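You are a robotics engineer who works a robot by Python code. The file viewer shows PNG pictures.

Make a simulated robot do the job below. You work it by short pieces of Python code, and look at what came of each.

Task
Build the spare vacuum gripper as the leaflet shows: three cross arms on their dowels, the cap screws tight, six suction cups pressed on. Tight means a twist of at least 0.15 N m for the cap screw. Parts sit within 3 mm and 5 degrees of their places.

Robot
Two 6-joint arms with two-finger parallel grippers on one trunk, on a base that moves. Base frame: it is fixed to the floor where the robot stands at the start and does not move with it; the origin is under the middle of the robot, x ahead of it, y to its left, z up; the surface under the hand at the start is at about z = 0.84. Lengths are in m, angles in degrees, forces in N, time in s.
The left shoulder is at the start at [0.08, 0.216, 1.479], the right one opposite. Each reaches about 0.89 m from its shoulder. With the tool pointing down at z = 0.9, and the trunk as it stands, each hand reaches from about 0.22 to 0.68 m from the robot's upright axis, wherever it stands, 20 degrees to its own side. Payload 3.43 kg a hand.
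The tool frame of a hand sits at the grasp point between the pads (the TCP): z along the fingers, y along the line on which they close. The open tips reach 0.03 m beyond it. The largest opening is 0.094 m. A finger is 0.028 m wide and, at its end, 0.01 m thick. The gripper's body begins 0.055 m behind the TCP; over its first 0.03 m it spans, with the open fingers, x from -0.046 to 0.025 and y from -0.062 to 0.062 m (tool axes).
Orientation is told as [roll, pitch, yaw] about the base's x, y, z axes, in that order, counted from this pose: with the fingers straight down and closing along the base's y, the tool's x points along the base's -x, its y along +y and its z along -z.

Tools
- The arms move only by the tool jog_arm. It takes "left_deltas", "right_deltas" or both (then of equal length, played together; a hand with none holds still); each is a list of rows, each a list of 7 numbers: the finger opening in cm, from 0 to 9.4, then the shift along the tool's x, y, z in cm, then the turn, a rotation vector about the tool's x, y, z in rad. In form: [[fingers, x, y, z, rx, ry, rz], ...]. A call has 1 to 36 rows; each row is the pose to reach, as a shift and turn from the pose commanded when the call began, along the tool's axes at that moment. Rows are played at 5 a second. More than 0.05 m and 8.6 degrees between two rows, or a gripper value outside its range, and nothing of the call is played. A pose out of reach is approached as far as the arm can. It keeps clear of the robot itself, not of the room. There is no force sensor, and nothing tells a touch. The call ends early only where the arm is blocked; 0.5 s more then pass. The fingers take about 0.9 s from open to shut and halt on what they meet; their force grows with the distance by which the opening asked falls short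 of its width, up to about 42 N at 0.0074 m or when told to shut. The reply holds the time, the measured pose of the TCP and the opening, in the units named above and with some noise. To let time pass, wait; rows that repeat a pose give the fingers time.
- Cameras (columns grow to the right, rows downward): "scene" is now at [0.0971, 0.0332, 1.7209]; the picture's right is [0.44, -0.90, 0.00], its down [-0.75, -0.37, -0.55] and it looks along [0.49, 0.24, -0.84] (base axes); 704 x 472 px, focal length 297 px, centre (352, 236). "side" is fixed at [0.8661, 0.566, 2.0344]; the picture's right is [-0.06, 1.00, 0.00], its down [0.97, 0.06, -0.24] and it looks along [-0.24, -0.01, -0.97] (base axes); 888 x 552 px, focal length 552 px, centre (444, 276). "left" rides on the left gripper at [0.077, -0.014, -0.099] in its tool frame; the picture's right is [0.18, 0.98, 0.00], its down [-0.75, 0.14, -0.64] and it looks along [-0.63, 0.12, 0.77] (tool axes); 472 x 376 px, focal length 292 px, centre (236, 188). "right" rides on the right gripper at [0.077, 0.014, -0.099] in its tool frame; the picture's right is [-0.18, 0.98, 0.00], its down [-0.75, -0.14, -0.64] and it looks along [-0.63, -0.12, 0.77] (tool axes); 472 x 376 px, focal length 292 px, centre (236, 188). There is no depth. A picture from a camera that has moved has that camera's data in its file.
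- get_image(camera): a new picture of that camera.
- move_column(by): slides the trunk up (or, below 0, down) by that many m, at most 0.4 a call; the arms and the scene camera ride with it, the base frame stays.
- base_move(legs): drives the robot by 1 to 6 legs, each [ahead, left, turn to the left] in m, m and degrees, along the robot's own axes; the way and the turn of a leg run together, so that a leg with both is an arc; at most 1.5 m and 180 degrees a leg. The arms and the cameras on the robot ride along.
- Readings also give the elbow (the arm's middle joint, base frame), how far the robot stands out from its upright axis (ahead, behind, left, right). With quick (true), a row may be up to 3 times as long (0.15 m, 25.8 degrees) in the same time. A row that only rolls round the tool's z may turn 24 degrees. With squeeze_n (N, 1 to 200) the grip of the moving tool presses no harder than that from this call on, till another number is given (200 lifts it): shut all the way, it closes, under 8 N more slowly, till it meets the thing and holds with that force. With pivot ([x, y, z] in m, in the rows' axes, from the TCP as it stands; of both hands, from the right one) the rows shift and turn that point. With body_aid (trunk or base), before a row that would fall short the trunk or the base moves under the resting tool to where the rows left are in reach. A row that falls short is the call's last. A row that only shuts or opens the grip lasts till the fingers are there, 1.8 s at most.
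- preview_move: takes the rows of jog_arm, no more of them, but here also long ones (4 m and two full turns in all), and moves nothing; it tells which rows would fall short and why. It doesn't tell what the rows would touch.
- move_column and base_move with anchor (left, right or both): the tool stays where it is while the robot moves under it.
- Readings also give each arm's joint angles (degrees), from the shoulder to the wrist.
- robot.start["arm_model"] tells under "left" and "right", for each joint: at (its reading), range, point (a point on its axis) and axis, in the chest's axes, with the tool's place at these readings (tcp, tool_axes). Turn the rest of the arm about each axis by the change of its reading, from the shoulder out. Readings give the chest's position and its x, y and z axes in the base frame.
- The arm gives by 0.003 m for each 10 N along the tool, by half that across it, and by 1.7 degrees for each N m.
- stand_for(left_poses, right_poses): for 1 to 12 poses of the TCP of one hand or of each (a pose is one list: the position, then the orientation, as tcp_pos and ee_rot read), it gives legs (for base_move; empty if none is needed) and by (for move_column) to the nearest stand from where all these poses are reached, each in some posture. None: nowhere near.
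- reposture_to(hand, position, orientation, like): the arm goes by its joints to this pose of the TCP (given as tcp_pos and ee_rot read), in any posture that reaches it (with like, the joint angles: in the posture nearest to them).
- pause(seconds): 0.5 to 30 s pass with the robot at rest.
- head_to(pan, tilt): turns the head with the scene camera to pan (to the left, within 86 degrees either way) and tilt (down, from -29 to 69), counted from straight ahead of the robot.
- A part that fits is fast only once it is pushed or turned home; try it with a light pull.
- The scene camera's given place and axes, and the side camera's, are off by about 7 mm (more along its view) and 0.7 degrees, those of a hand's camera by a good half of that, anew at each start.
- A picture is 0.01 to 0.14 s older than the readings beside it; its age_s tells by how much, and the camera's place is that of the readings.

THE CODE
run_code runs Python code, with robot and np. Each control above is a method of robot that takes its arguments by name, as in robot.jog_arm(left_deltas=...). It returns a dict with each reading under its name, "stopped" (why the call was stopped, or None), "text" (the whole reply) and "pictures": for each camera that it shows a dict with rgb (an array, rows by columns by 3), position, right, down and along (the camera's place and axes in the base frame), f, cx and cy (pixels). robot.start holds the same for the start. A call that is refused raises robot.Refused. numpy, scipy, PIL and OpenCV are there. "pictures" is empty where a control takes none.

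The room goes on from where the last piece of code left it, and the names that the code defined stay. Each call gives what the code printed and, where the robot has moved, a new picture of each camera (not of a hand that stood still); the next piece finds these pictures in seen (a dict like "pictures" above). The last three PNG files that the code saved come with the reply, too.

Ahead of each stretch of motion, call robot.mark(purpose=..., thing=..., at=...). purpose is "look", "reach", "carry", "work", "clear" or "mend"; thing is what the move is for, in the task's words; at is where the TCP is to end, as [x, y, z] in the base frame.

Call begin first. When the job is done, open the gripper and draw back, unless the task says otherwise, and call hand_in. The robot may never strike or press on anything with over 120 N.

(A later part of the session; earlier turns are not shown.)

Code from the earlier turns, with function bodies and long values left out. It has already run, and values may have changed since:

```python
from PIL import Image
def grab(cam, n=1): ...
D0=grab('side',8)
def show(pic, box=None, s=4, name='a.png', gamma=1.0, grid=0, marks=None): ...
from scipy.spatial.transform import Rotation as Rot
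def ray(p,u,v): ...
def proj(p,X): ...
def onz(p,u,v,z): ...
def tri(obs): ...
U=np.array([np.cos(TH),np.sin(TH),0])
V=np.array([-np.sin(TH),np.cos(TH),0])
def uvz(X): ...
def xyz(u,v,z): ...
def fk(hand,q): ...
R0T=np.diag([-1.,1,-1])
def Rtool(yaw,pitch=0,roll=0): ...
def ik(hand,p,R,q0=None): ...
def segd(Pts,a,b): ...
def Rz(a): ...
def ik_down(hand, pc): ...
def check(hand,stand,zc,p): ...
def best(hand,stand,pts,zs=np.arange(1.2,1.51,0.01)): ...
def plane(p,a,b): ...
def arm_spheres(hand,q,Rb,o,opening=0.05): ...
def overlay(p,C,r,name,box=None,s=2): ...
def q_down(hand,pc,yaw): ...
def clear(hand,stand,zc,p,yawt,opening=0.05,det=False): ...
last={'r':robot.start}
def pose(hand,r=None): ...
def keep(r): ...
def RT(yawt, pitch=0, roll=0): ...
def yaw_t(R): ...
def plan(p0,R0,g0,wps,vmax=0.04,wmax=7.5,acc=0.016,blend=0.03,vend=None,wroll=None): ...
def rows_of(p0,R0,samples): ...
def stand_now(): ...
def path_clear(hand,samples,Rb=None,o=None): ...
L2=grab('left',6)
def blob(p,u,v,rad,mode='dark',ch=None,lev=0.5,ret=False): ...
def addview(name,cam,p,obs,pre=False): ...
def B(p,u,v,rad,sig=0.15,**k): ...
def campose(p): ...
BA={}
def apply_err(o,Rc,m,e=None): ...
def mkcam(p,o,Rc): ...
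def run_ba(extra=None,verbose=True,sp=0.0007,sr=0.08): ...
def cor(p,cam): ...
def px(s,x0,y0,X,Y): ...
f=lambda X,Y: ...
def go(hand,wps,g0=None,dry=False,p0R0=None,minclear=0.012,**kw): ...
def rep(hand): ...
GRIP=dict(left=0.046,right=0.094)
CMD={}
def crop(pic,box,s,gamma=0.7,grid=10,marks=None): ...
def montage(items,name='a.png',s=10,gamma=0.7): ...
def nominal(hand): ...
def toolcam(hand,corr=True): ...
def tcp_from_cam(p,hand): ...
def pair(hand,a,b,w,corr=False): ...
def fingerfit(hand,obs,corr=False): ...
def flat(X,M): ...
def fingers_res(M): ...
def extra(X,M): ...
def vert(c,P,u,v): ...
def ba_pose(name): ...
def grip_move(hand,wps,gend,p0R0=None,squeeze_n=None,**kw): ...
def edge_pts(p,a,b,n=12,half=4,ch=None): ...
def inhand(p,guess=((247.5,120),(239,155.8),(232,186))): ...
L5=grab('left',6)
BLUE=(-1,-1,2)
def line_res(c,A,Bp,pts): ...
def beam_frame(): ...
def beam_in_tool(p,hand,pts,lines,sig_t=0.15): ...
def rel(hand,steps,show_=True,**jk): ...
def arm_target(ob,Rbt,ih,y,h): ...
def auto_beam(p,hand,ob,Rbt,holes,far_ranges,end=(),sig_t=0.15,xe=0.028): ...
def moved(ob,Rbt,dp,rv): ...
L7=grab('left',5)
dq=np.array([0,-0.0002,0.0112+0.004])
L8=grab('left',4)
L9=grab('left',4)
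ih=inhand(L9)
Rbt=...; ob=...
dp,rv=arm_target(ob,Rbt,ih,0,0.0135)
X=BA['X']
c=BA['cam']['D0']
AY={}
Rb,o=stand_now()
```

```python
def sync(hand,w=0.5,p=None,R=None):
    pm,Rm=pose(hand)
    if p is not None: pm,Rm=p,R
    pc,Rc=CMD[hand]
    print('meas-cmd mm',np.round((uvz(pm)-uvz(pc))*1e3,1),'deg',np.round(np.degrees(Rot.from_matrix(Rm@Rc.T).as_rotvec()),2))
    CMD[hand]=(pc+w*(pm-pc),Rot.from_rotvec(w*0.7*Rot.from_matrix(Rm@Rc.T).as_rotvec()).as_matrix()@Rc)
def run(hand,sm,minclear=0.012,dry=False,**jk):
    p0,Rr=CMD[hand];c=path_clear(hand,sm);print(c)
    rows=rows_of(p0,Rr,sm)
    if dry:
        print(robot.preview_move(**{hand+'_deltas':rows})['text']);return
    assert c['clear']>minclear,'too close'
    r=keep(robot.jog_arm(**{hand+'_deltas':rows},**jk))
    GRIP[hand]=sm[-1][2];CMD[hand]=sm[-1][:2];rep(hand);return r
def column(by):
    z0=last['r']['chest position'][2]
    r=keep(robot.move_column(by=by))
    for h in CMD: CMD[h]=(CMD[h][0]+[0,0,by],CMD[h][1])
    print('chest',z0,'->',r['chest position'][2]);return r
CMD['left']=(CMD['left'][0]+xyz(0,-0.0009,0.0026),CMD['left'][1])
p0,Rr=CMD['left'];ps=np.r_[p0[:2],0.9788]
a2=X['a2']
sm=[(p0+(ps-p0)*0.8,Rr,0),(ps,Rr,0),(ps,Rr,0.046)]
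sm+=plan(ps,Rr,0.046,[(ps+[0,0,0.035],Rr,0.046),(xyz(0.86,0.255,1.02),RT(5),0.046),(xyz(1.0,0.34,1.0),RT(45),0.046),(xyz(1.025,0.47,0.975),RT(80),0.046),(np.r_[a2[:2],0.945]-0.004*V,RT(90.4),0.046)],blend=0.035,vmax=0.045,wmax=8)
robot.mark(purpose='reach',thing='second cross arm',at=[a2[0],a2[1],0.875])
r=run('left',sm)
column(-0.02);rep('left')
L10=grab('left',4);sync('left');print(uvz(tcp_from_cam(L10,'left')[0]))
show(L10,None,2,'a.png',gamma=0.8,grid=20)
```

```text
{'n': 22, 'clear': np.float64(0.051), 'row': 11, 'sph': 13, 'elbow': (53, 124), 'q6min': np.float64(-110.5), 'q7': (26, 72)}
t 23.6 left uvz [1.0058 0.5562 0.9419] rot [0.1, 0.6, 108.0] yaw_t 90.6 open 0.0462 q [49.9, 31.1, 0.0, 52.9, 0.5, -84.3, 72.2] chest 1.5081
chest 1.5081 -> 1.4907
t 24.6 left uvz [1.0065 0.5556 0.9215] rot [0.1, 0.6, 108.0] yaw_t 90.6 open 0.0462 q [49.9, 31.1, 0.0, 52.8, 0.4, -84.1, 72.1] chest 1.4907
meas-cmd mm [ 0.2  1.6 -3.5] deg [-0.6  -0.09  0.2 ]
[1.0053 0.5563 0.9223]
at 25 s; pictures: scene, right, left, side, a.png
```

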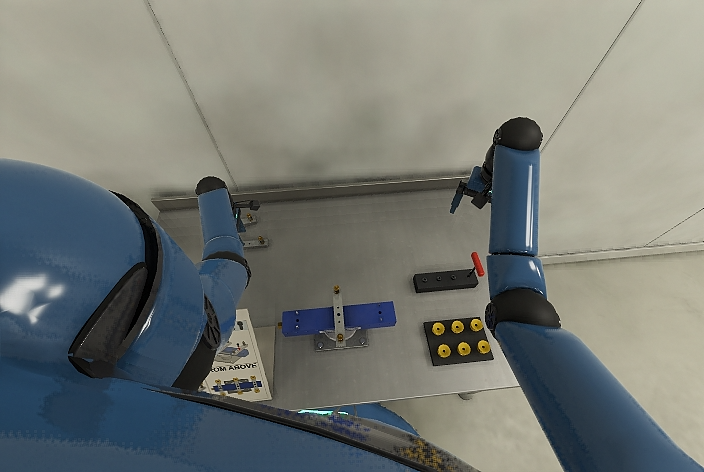

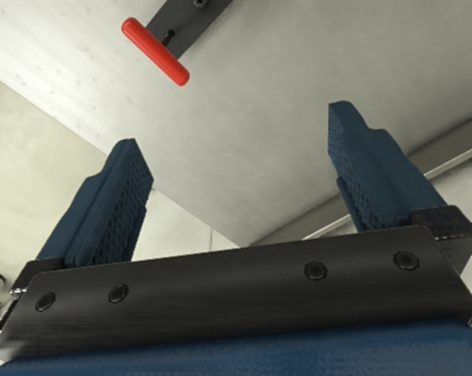

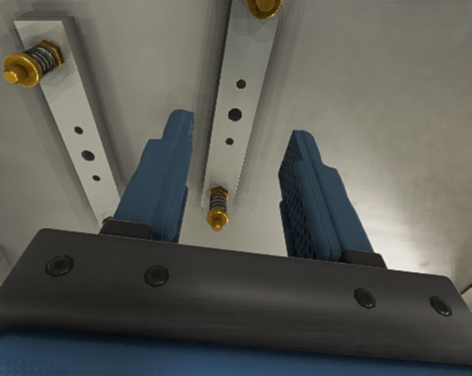

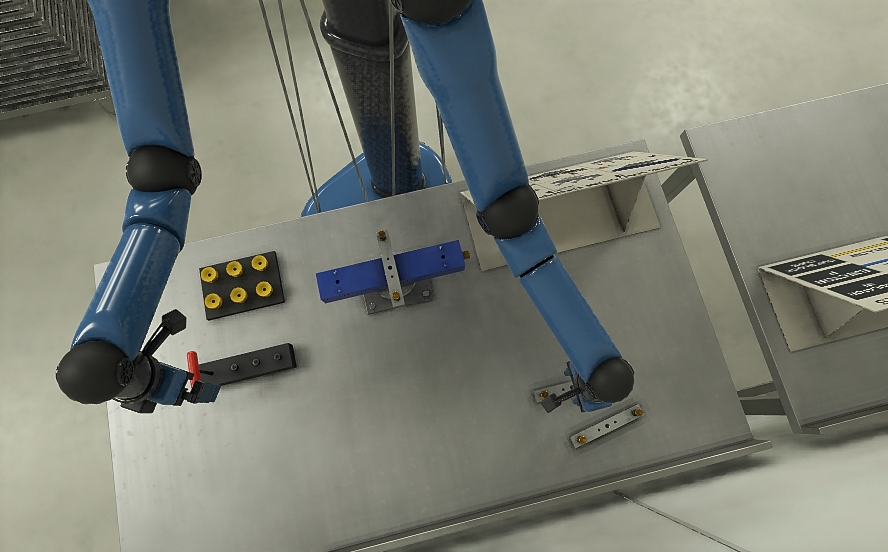

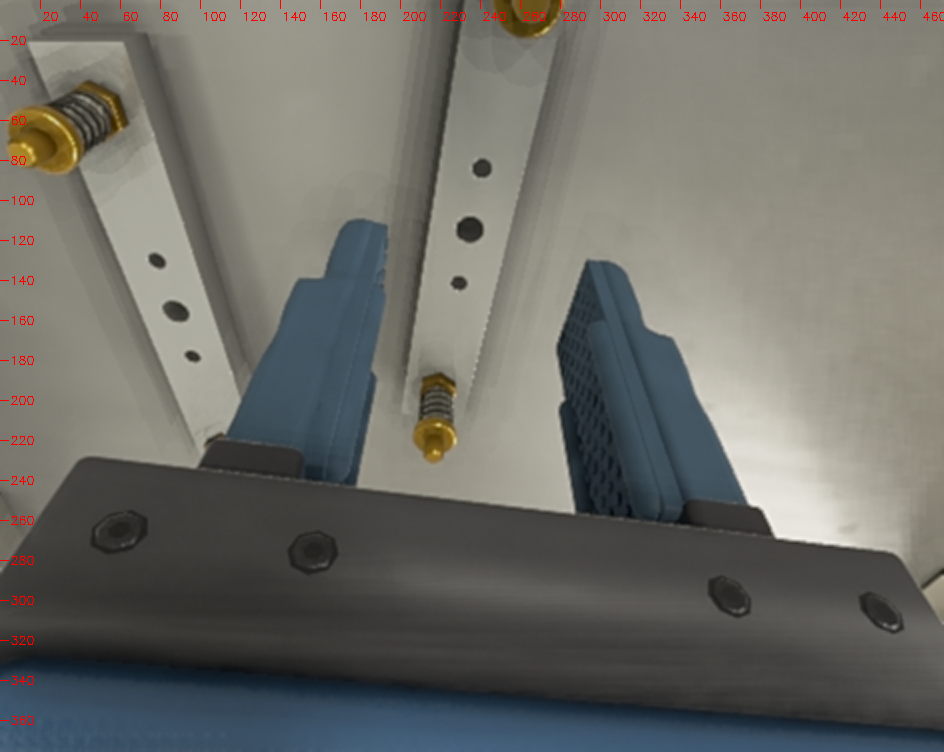

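```python
addview('L10','left',L10,dict(a2n=B(L10,241,84,4.7),a2=B(L10,235,114.5,6.5),a2f=B(L10,229.6,141.5,3.8),a3n=B(L10,78.5,130.3,4.2),a3=B(L10,88,155.5,6),a3f=B(L10,96.5,178,3.4)))
run_ba(extra);X=BA['X']
for k in ('h2','a1','a2','a2n','a2f','a3','a3n','a3f'): print(k,uvz(X[k]))
def ang(a,b): d=X[b]-X[a];return np.degrees(np.arctan2(d@V,d@U))
print(ang('a2n','a2f'),ang('a3n','a3f'))
p,R=ba_pose('L10');print(uvz(p),np.degrees(Rot.from_matrix(R@R0T).as_euler('xyz')))
CMD['left']=(p,Rot.from_rotvec(0.3*Rot.from_matrix(CMD['left'][1]@R.T).as_rotvec()).as_matrix()@R)
tgt=np.r_[X['a2'][:2],X['a2'][2]+0.0193];yw=ang('a2n','a2f')
sm=plan(*CMD['left'],0.046,[(tgt+[0,0,0.022],RT(yw),0.046),(tgt,RT(yw),0.046)],vmax=0.018,acc=0.01,blend=0.01)
sm+=[sm[-1],(tgt,RT(yw),0)]
run('left',sm,dry=True)
```

```text
side mm [ 2.2 -0.3 -0.2] +- [3.  3.9 1.6] deg [ 0.29 -0.1  -0.63] +- [0.2  0.15 0.1 ]
scene mm [-4.3 -5.3 13.7] +- [2.7 3.1 1.7] deg [ 0.26 -0.29  0.33] +- [0.18 0.16 0.14]
left mm [-1.  -0.5  1.4] +- [0.4 0.9 0.8] deg [ 0.18 -0.17 -0.01] +- [0.24 0.15 0.1 ]
right mm [ 0.4  0.5 -2. ] +- [1.9 2.  2.1] deg [-0.07  0.16  0.15] +- [0.25 0.24 0.22]
pre [-0.6  0.5  0.1  0.  -0.1 -0.5]
D0 rms 0.24 worst d1f [-0.23 -0.62] E [-0.  0.  0.] [0. 0. 0.]
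S0 rms 0.25 worst beam_nr [-0.5   0.07] E [ 0. -0.  0.] [-0.01 -0.   -0.01]
R0 rms 0.11 worst s2 [0.05 0.2 ] E [-0.1  0.   0.1] [ 0.01 -0.01 -0.  ]
L2 rms 0.09 worst beam_fr [ 0.01 -0.15] E [-0.5  0.1  0.4] [ 0.03  0.02 -0.  ]
S2 rms 0.22 worst tray_nr [0.07 0.53] E [ 0.1  0.1 -0.1] [ 0.02 -0.    0.01]
L3 rms 0.05 worst a1f [ 0.02 -0.07] E [ 0.3 -0.2 -0.3] [-0.01 -0.   -0.  ]
L5 rms 0.14 worst d3n [-0.21 -0.04] E [-0.4  0.2 -0.7] [-0.01  0.02  0.02]
L7 rms 0.02 worst h1 [ 0.01 -0.02] E [ 0.1 -0.4 -0.8] [ 0.01  0.02 -0.09]
L8 rms 0.04 worst h1 [-0.02  0.05] E [ 0.5 -0.2  1. ] [-0.05 -0.04  0.08]
L10 rms 0.02 worst a2 [0.02 0.01] E [-0.1  0.2  0.4] [ 0.01  0.   -0.01]
h2 [0.6931 0.2448 0.946 ]
a1 [0.9281 0.2975 0.855 ]
a2 [1.0069 0.5577 0.855 ]
a2n [1.0071 0.5387 0.855 ]
a2f [1.0068 0.5768 0.855 ]
a3 [1.0983 0.6058 0.855 ]
a3n [1.1019 0.5872 0.855 ]
a3f [1.0948 0.6245 0.855 ]
90.39989108685278 100.7660629518281
[1.0052 0.5566 0.9228] [  0.1564   0.4498 108.0268]
{'n': 7, 'clear': np.float64(0.051), 'row': 0, 'sph': 12, 'elbow': (34, 51), 'q6min': np.float64(-82.4), 'q7': (72, 72)}
every row is in reach
at 25 s; pictures: scene, side
```

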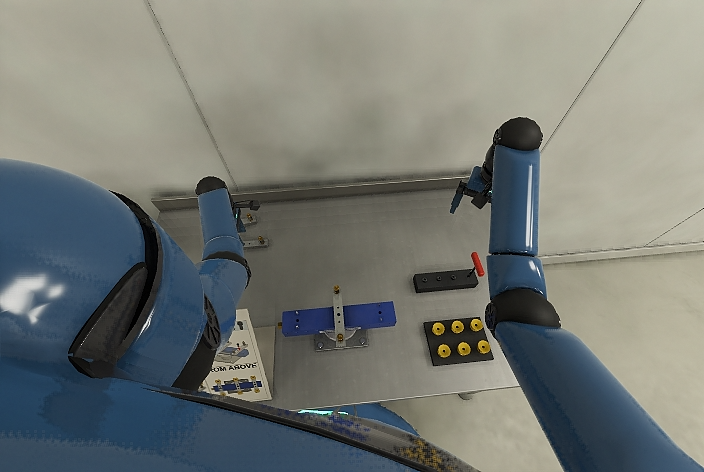

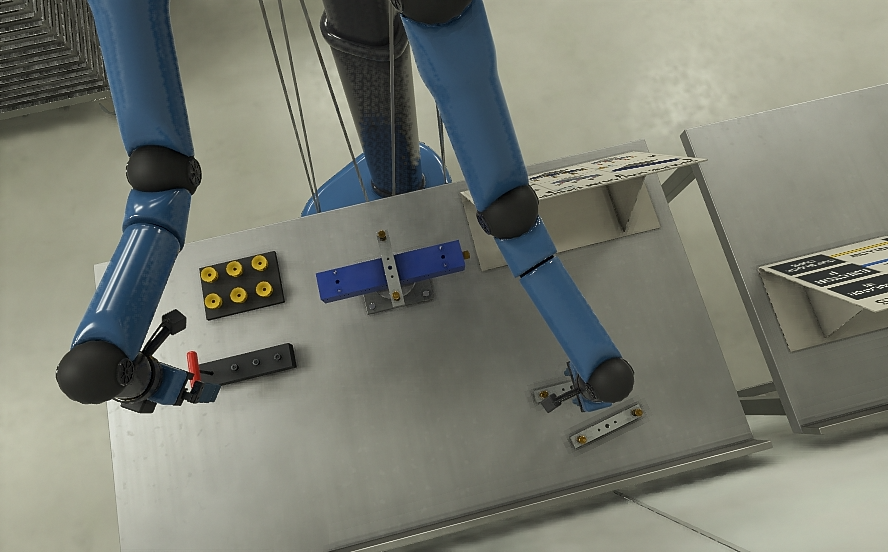

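```python
r=run('left',sm)
L11=grab('left',4);sync('left',0.4,*tcp_from_cam(L11,'left'))
ih=inhand(L11)
Image.fromarray(crop(L11,(150,0,350,260),4)).save('a.png')
```

```text
{'n': 7, 'clear': np.float64(0.051), 'row': 0, 'sph': 12, 'elbow': (34, 51), 'q6min': np.float64(-82.4), 'q7': (72, 72)}
t 26.7 left uvz [1.0059 0.5564 0.8737] rot [0.2, -0.1, 108.1] yaw_t 90.7 open 0.0232 q [49.8, 35.8, 0.0, 35.3, -0.1, -71.1, 72.3] chest 1.4906
meas-cmd mm [-1.7 -2.6  0.8] deg [-0.    0.09  0.31]
holes [[247.17, 121.38], [239.27, 156.86], [231.98, 187.18]] in-hand mm [ 0.01  0.03 19.57] deg [ 0.   -0.25  0.05] res [ 0.1  -0.06 -0.22  0.14  0.12 -0.08]
at 27 s; pictures: scene, left, side, a.png
```

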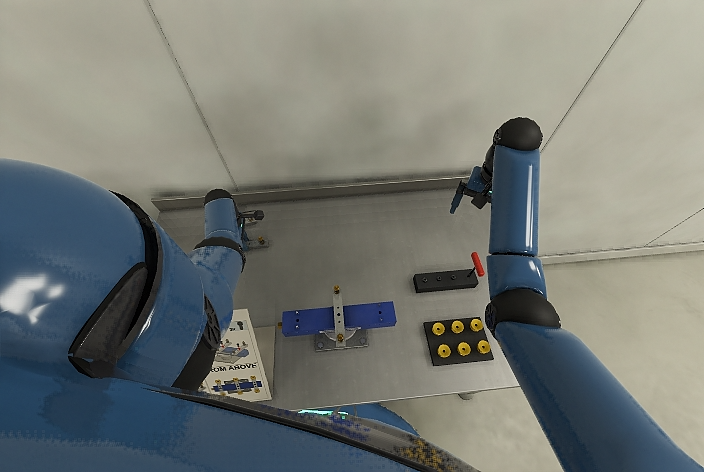

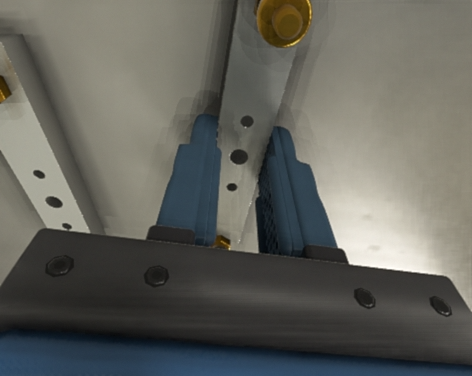

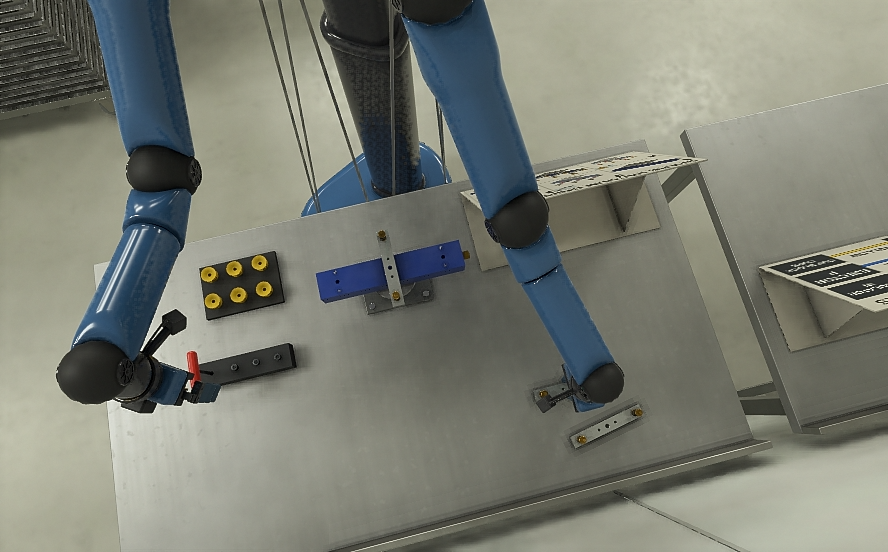

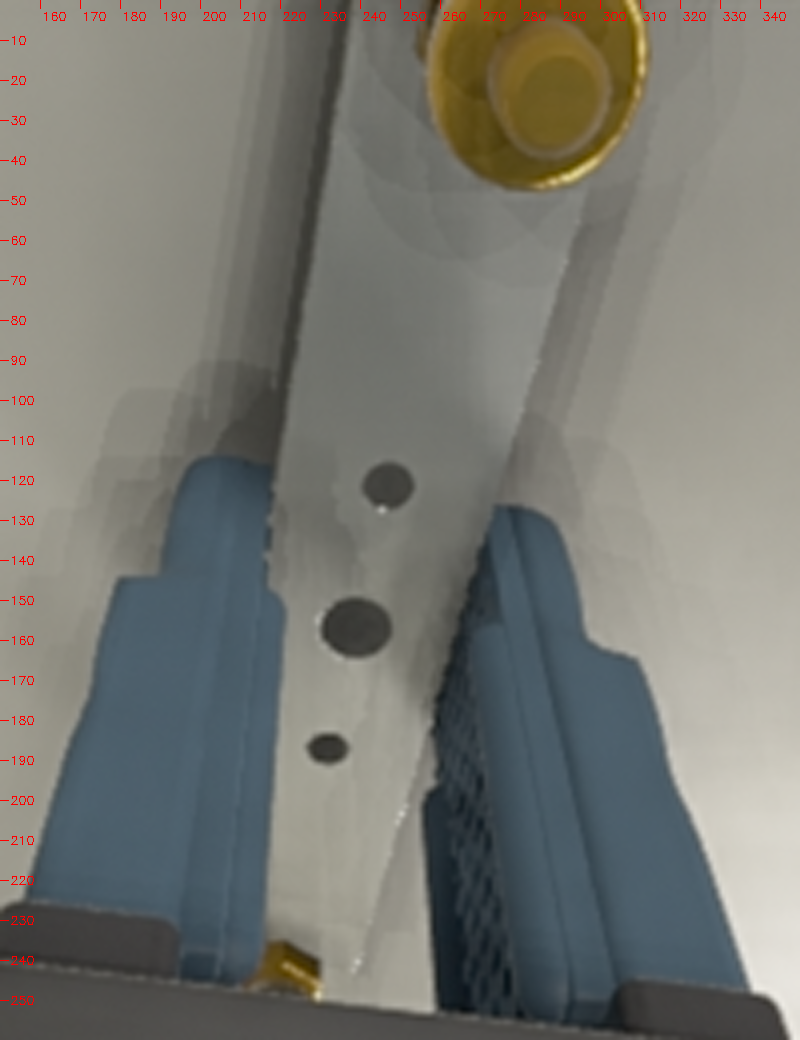

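```python
h=X['h1'];BY=ang('h1','h3')-90;print(BY)
p0,Rr=CMD['left']
hv=np.r_[h[:2],h[2]+0.014+0.0195+0.010+0.006]
sm=plan(p0,Rr,0,[(p0+[0,0,0.06],Rr,0),(xyz(1.03,0.47,0.975),RT(78),0),(xyz(1.01,0.32,1.0),RT(42),0),(xyz(0.87,0.155,1.008),RT(3),0),(hv+0.03*U+[0,0,0.006],RT(BY),0),(hv,RT(BY),0)],blend=0.03,vmax=0.045,wmax=8,vend=0.003)
sm+=[sm[-1]]*2
robot.mark(purpose='carry',thing='second cross arm',at=[h[0],h[1],0.979])
r=run('left',sm)
L12=grab('left',5);sync('left',0.0);print(uvz(tcp_from_cam(L12,'left')[0]))
ih=inhand(L12,((247.2,121.4),(239.2,157),(232,187.2)))
show(L12,(0,0,472,290),3,'a.png',gamma=0.7,grid=20)
```

```text
0.23084841930729283
{'n': 23, 'clear': np.float64(0.042), 'row': 6, 'sph': 12, 'elbow': (40, 115), 'q6min': np.float64(-110.8), 'q7': (37, 72)}
t 31.4 left uvz [0.695  0.1345 0.9962] rot [0.2, 0.0, 17.5] yaw_t 0.1 open 0.0232 q [-21.6, -4.5, 0.0, 114.8, -0.1, -110.5, 53.1] chest 1.4896
meas-cmd mm [ 1.4 -0.3  0.7] deg [ 0.19  0.06 -0.13]
[0.6944 0.1331 0.9965]
holes [[246.98, 121.26], [238.8, 156.92], [231.84, 187.14]] in-hand mm [ 0.22 -0.14 19.23] deg [ 0.   -0.09  0.02] res [ 0.01 -0.03 -0.02  0.06  0.01 -0.04]
at 31 s; pictures: scene, left, side, a.png
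```

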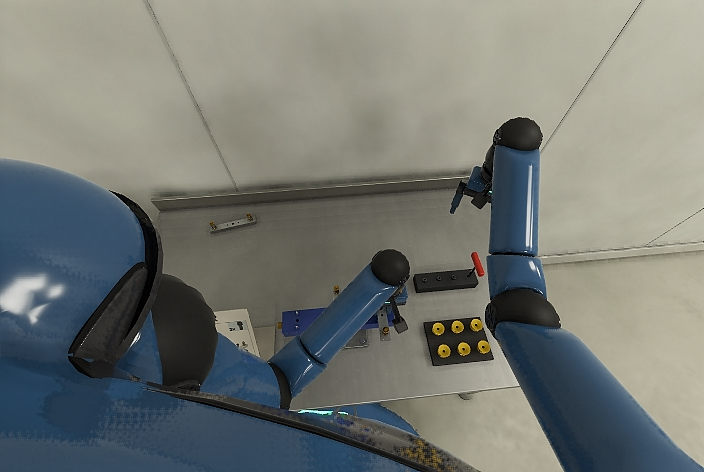

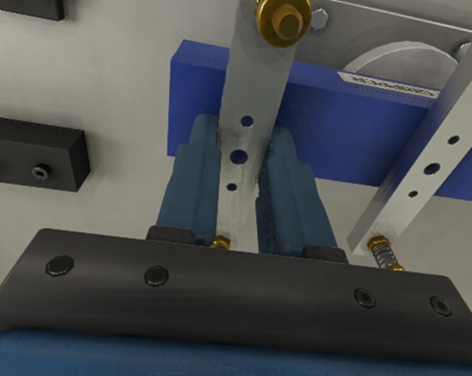

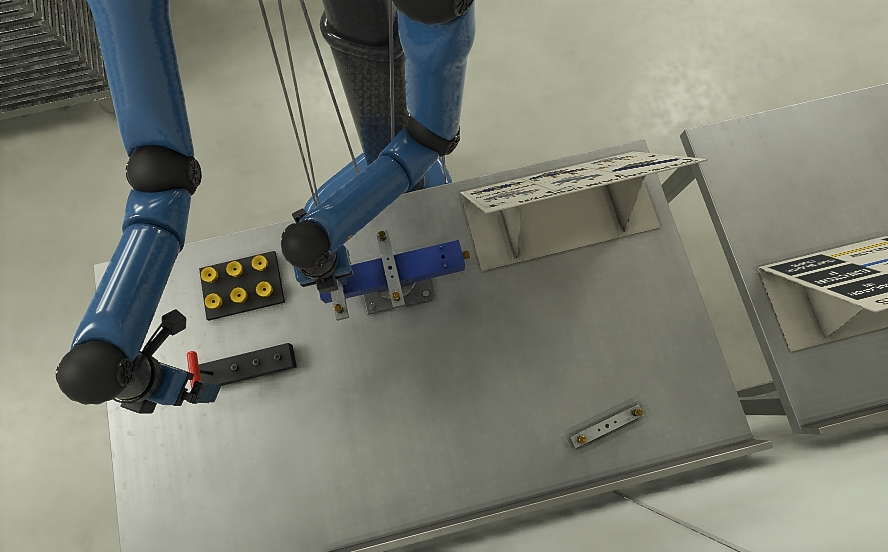

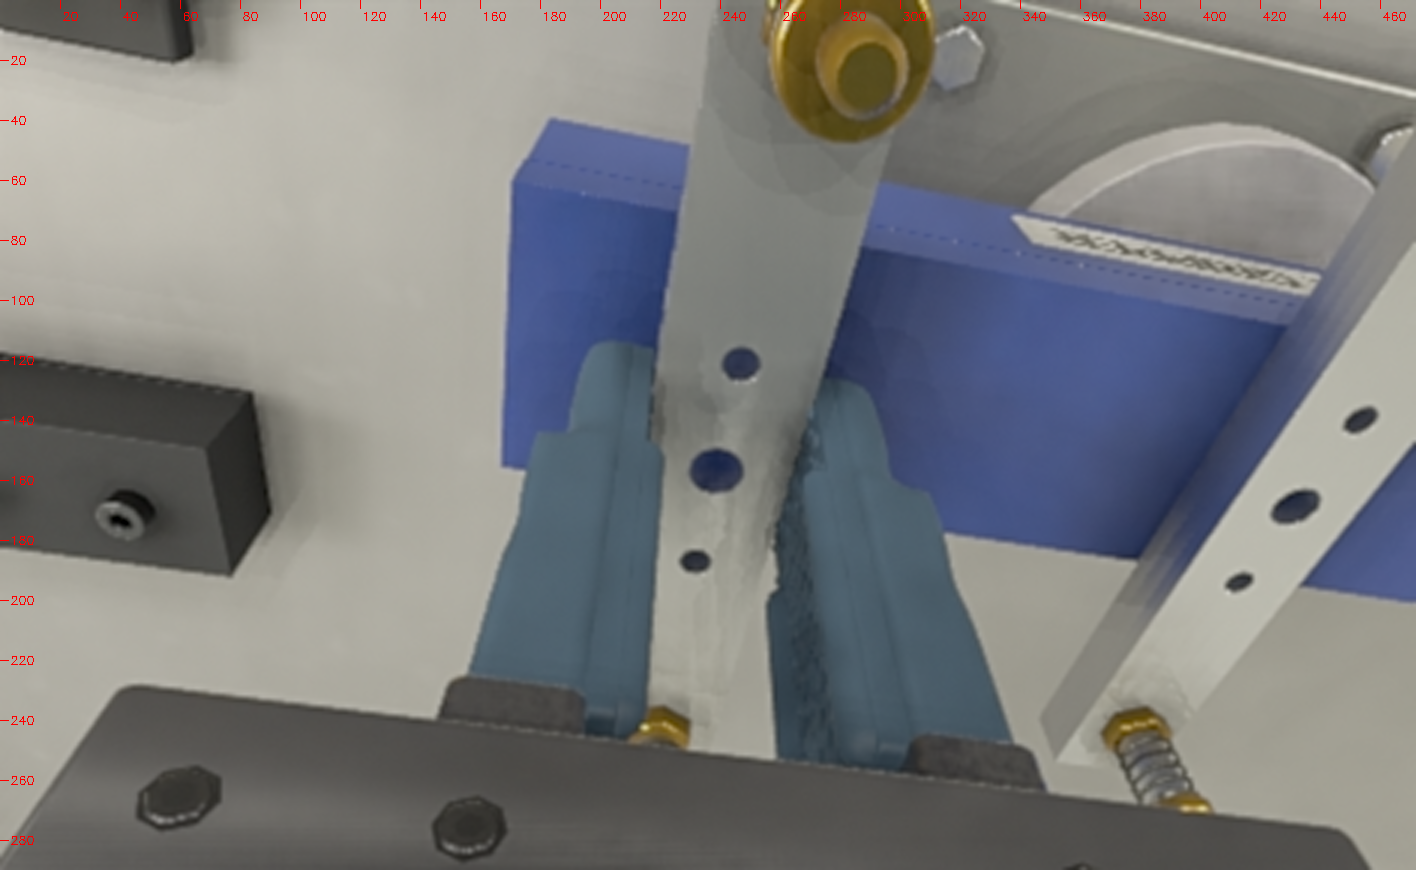

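```python
def beam_guess(p,hand):
    t,R=tcp_from_cam(p,hand);o,Rb=beam_frame();return R.T@(o-t),R.T@Rb
import io,contextlib
def quiet(f,*a,**k):
    with contextlib.redirect_stdout(io.StringIO()): return f(*a,**k)
def to_face(c,ob,Rbt,uv,axis,val):
    o,d=ray(c,*uv);o=Rbt.T@(o-ob);d=Rbt.T@d;return o+d*(val-o[axis])/d[axis]
c=toolcam('left')
for nm,p,hs,bot,lab in [('L7',L7,['h1','h3'],((40,13),(130,30)),[((148,40),(144,45)),((338,77),(343,84))]),('L2',L2,['h1','h2','h3'],((40,59.5),(140,78)),[((155,85),(152,91)),((299,111),(301.5,118))]),('L8',L8,['h1','h3'],((40,18.5),(130,35.5)),[((145,45),(141,51)),((345,85),(350,92))])]:
    o_,R_=beam_guess(p,'left')
    for i in range(3): o_,R_=quiet(auto_beam,p,'left',o_,R_,hs,[(-0.1,-0.07),(0.125,0.14)],[])
    e=edge_pts(p,*bot,ch=BLUE);print(nm,'bottom',np.mean([to_face(c,o_,R_,q,0,-0.028) for q in e],0))
    for l in lab:
        e=edge_pts(p,*l,n=4,half=3);print('  label end',np.mean([to_face(c,o_,R_,q,0,-0.028) for q in e],0))
    if nm=='L2':
        e=edge_pts(p,(11,144),(3,122),ch=BLUE);print('  right end',np.mean([to_face(c,o_,R_,q,2,0) for q in e],0))
        e=edge_pts(p,(395,200),(422,163),ch=BLUE);print('  left end',np.mean([to_face(c,o_,R_,q,2,0) for q in e],0))
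    e=edge_pts(p,*[proj(c,o_+R_@[-0.028,y,0]) for y in (-0.1,-0.04)],half=2.5);print('  near top',np.mean([to_face(c,o_,R_,q,2,0) for q in e],0))
```

```text
L7 bottom [-0.028  -0.0914 -0.0402]
  label end [-0.028  -0.0552 -0.0266]
  label end [-0.028   0.0555 -0.029 ]
  near top [-0.0279 -0.0705 -0.    ]
L2 bottom [-0.028  -0.1039 -0.0407]
  label end [-0.028  -0.0553 -0.0273]
  label end [-0.028   0.0555 -0.0278]
  right end [ 0.0122 -0.15    0.    ]
  left end [-0.001   0.1497  0.    ]
  near top [-0.0281 -0.0703 -0.    ]
L8 bottom [-0.028  -0.0879 -0.0401]
  label end [-0.028  -0.0553 -0.0274]
  label end [-0.028   0.0555 -0.028 ]
  near top [-0.028  -0.0705  0.    ]
at 31 s; pictures: a.png
```

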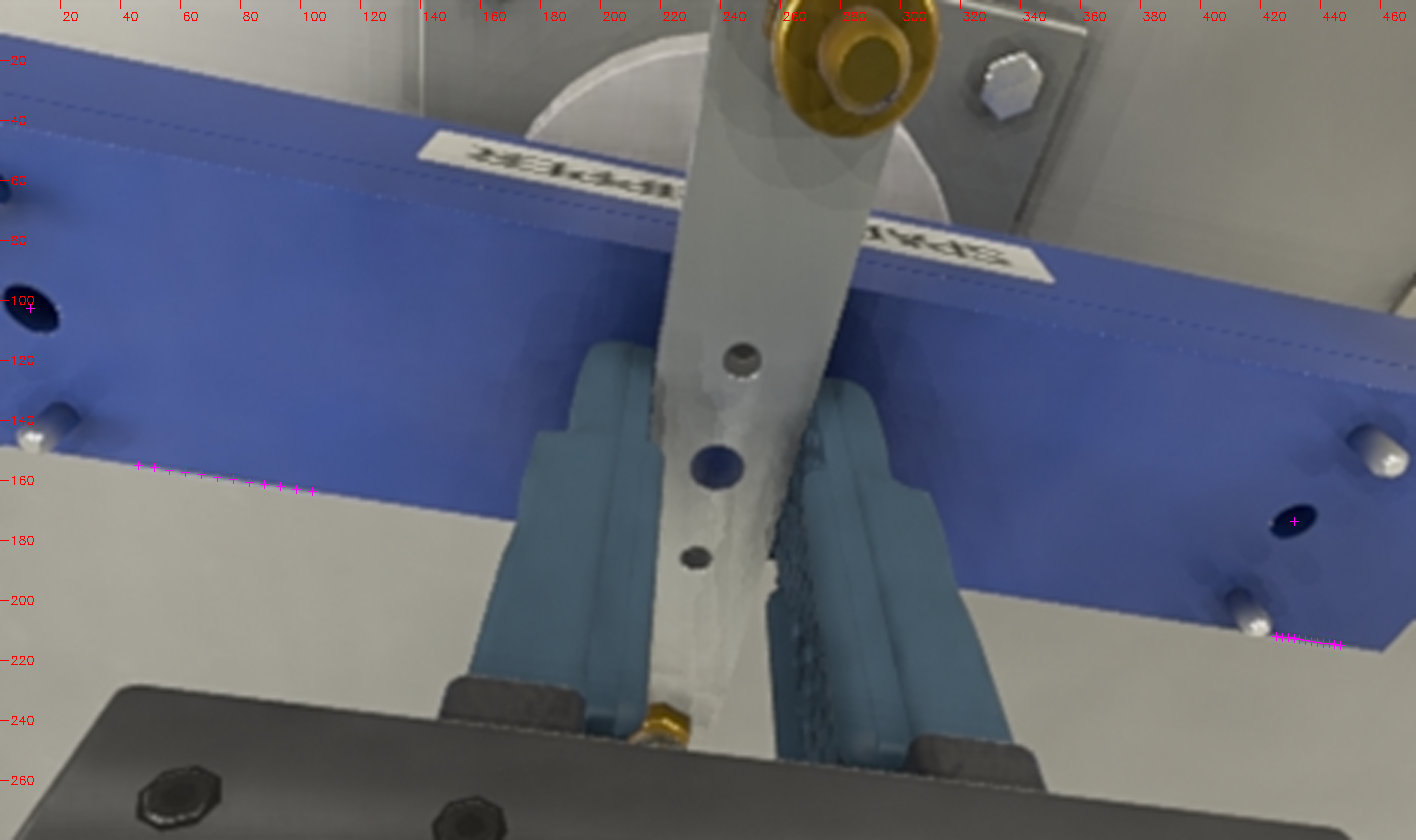

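```python
def fit_edges(p,hand,ob,Rbt,segs,holes=(),it=3,name='a.png',sig_t=0.15):
    c=toolcam(hand)
    for k in range(it):
        P_=lambda m: proj(c,ob+Rbt@np.array(m))
        lines=[];pts=[]
        for A,Bq,ch,sg in segs:
            L_=np.linalg.norm(P_(A)-P_(Bq))
            lines.append((A,Bq,edge_pts(p,P_(A),P_(Bq),ch=ch,n=int(np.clip(L_/4,3,12)),half=(6 if ch is not None else 3) if k==0 else 2.5),sg))
        for m,r_,sg in holes:
            rad=r_*291.7/np.linalg.norm(ob+Rbt@np.array(m)-c['position'])*1.2
            b=blob(p,*P_(m),rad);b=blob(p,*b,rad);pts.append((m,b,sg))
        ob,Rbt=(quiet(beam_in_tool,p,hand,pts,lines,sig_t) if k<it-1 else beam_in_tool(p,hand,pts,lines,sig_t))
    mk=[q[1] for q in pts]+[q for l in lines for q in l[2]]
    if name: Image.fromarray(crop(p,(0,0,472,280),3,0.8,20,mk)).save(name)
    return ob,Rbt
def segs_end(s):
    return [((0.028,s*0.062,0),(0.028,s*0.022,0),BLUE,0.15),((0.024,s*0.15,0),(-0.025,s*0.15,0),BLUE,0.15),
            ((-0.028,s*0.147,-0.0402),(-0.028,s*0.132,-0.0402),BLUE,0.2),((-0.028,s*0.08,-0.0402),(-0.028,s*0.062,-0.0402),BLUE,0.2),
            ((-0.028,s*0.147,0),(-0.028,s*0.132,0),None,0.25),((-0.028,s*0.085,0),(-0.028,s*0.025,0),None,0.25),
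            ((-0.028,s*0.0553,-0.022),(-0.028,s*0.0553,-0.033),None,0.3)]
SG1=segs_end(-1)+[((0.028,0.025,0),(0.028,0.042,0),BLUE,0.2)]
SG1=segs_end(-1)
ob,Rbt=fit_edges(L12,'left',*beam_guess(L12,'left'),SG1)
dp,rv=arm_target(ob,Rbt,ih,-0.11,0.014);print('to seat',dp*1e3,np.degrees(rv))
c=toolcam('left')
for g,r_ in [((453.5,139.7),5),((431.8,168.8),7),((413,193.8),4)]:
    print(to_face(c,ob,Rbt,blob(L12,*g,r_),2,0.014)*1e3)
```

```text
shift vs readings mm [ 0.22 -0.6   0.18] deg [0.04 0.34 0.07]
  res [[-1.77, -0.07, 0.09], [-0.14, -0.03, 0.14], [-0.01, 0.03, -0.0], [-0.25, -0.18, -0.07], [0.22, 0.19, 0.03], [0.03, 0.21, 0.36], [0.36, 0.13, -0.12]]
to seat [ 0.4347  1.2047 17.5038] [ 0.1191  0.4445 -0.2627]
[-18.7432   0.3204  14.    ]
[ 0.3585  0.498  14.    ]
[19.6409  0.7406 14.    ]
at 31 s; pictures: a.png
```

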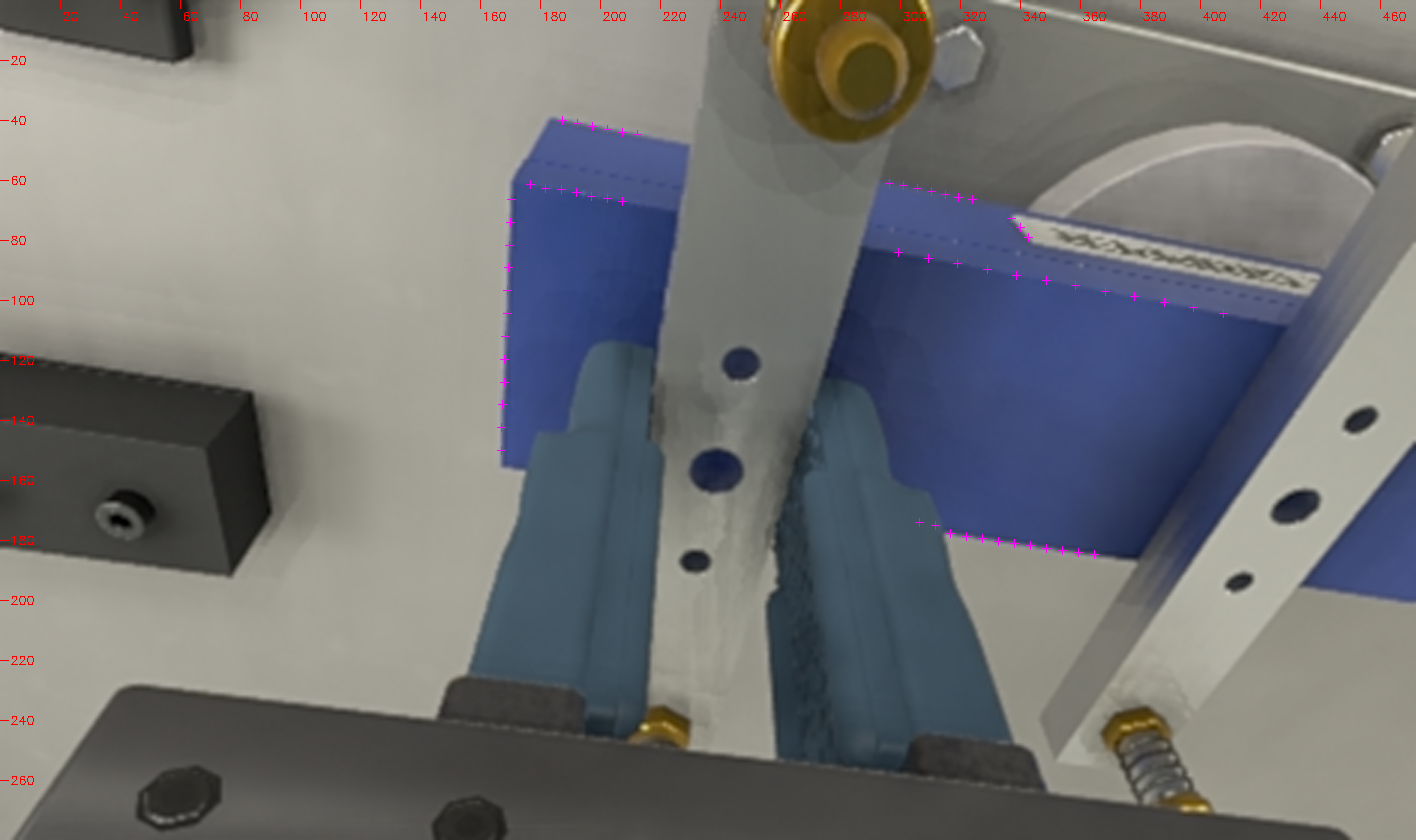

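```python
SG1=segs_end(-1);SG1[0]=((0.028,-0.05,0),(0.028,-0.021,0),BLUE,0.15)
SG1+=[((0.028,-0.148,0),(0.028,-0.146,0),BLUE,0.3)]
ob,Rbt=fit_edges(L12,'left',ob,Rbt,SG1)
dp,rv=arm_target(ob,Rbt,ih,-0.11,0.014);print('to seat',dp*1e3,np.degrees(rv))
for g,r_ in [((453.5,139.7),5),((431.8,168.8),7),((413,193.8),4)]: print(to_face(c,ob,Rbt,blob(L12,*g,r_),2,0.014)*1e3)
dq=dp-[0,0,0.012];rq=rv*0.5
r=rel('left',[(0,dq*0.7,rq*0.7),(0,dq,rq),(0,dq,rq),(0,dq,rq)])
L13=grab('left',5);ih=inhand(L13,((247.2,121.4),(239.2,157),(232,187.2)))
ob,Rbt=fit_edges(L13,'left',*moved(ob,Rbt,dq,rq),SG1)
dp,rv=arm_target(ob,Rbt,ih,-0.11,0.014);print('to seat',dp*1e3,np.degrees(rv))
```

```text
shift vs readings mm [ 0.3  -0.54 -0.18] deg [-0.01  0.3   0.04]
  res [[0.05, 0.01, -0.12], [-0.09, -0.0, 0.14], [-0.04, 0.0, -0.03], [-0.29, -0.23, -0.12], [0.19, 0.15, -0.0], [-0.02, 0.16, 0.3], [0.17, -0.04, -0.28], [-0.12, -0.1, -0.11]]
to seat [ 0.5845  1.3023 17.0345] [ 0.1737  0.3994 -0.2374]
[-18.8056  -0.0973  14.    ]
[ 0.2378  0.0743 14.    ]
[19.4569  0.3106 14.    ]
t 32.3 left uvz [0.6938 0.1364 0.9904] rot [0.2, 0.0, 17.5] yaw_t 0.1 open 0.0232 q [-21.6, -4.9, 0.0, 114.1, -0.1, -109.4, 53.1] chest 1.4897
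holes [[246.96, 121.28], [238.82, 156.93], [231.86, 187.12]] in-hand mm [ 0.18 -0.13 19.29] deg [ 0.   -0.08  0.  ] res [ 0.02 -0.02 -0.04  0.05  0.02 -0.03]
shift vs readings mm [ 0.37  0.78 -0.02] deg [-0.02  0.36  0.09]
  res [[0.01, 0.01, -0.18], [-0.12, 0.0, -0.0], [-0.01, -0.04, -0.09], [-0.24, -0.22, -0.29], [0.08, 0.19, 0.14], [-0.07, 0.16, 0.3], [0.09, -0.06, -0.23], [-0.09, -0.1, -0.07]]
to seat [-0.5412  0.1464 11.247 ] [ 0.1592  0.4565 -0.2191]
at 32 s; pictures: scene, left, side, a.png
```

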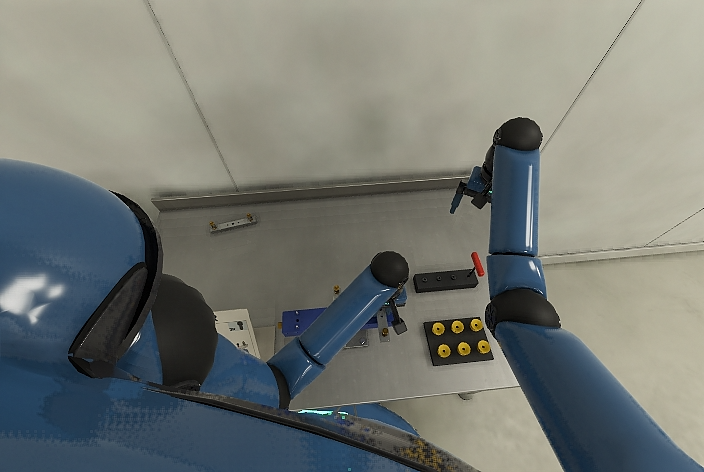

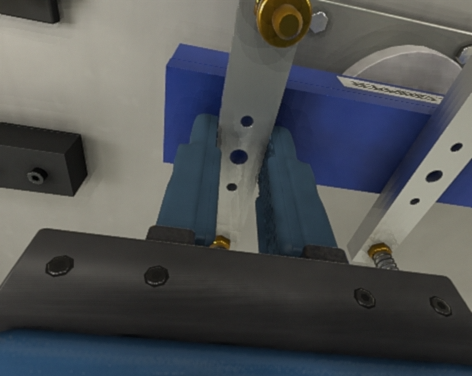

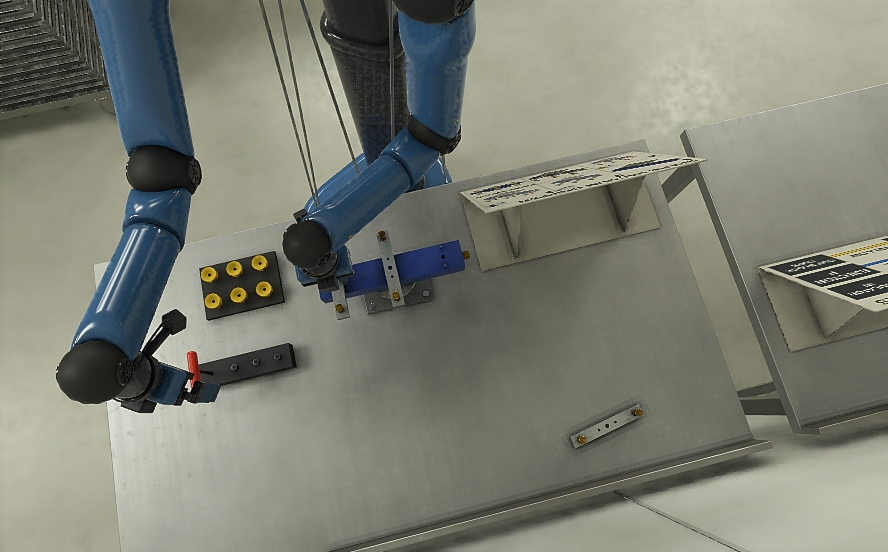

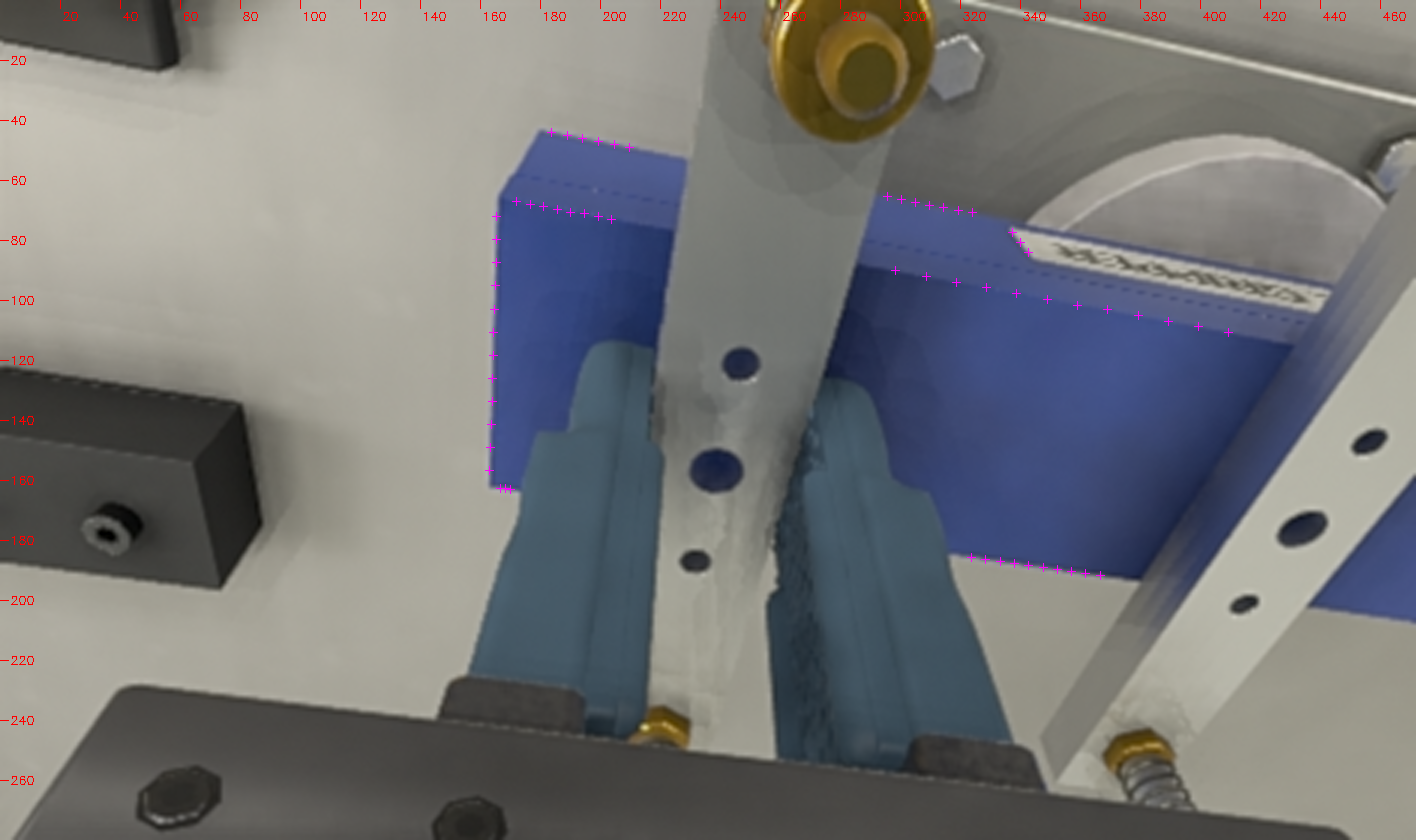

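```python
robot.mark(purpose='carry',thing='second cross arm onto its dowels',at=list(pose('left')[0]-[0,0,0.011]))
dq=np.array([-0.0004,0.0001,0.0112+0.005])
r=rel('left',[(0,dq*[1,1,f],np.zeros(3)) for f in (0.08,0.25,0.5,0.8,1,1)])
L14=grab('left',4);ih=inhand(L14,((247.2,121.4),(239.2,157),(232,187.2)))
ob,Rbt=fit_edges(L14,'left',*moved(ob,Rbt,dp,np.zeros(3)),SG1)
dp,rv=arm_target(ob,Rbt,ih,-0.11,0.014);print('to seat',dp*1e3,np.degrees(rv))
```

```text
t 33.6 left uvz [0.694  0.1357 0.9796] rot [0.1, 0.1, 17.6] yaw_t 0.2 open 0.0232 q [-21.4, -5.2, 0.0, 112.3, 0.0, -107.2, 53.0] chest 1.4905
holes [[247.0, 121.14], [238.8, 156.95], [231.86, 187.17]] in-hand mm [ 0.43 -0.18 18.92] deg [-0.   -0.04 -0.01] res [ 0.   -0.01 -0.01  0.03  0.01 -0.02]
shift vs readings mm [-1.29  0.48  0.17] deg [-0.05  0.44  0.02]
  res [[0.02, 0.01, -0.22], [-0.04, 0.02, 0.23], [-0.06, -0.06, -0.09], [-0.31, -0.29, -0.28], [0.07, 0.18, 0.41], [0.16, 0.22, -0.03], [-0.01, -0.15, -0.29], [-0.11, -0.04, 0.01]]
to seat [-1.0452 -0.0705  0.6459] [ 0.0345  0.4687 -0.1404]
at 34 s; pictures: scene, left, side, a.png
```

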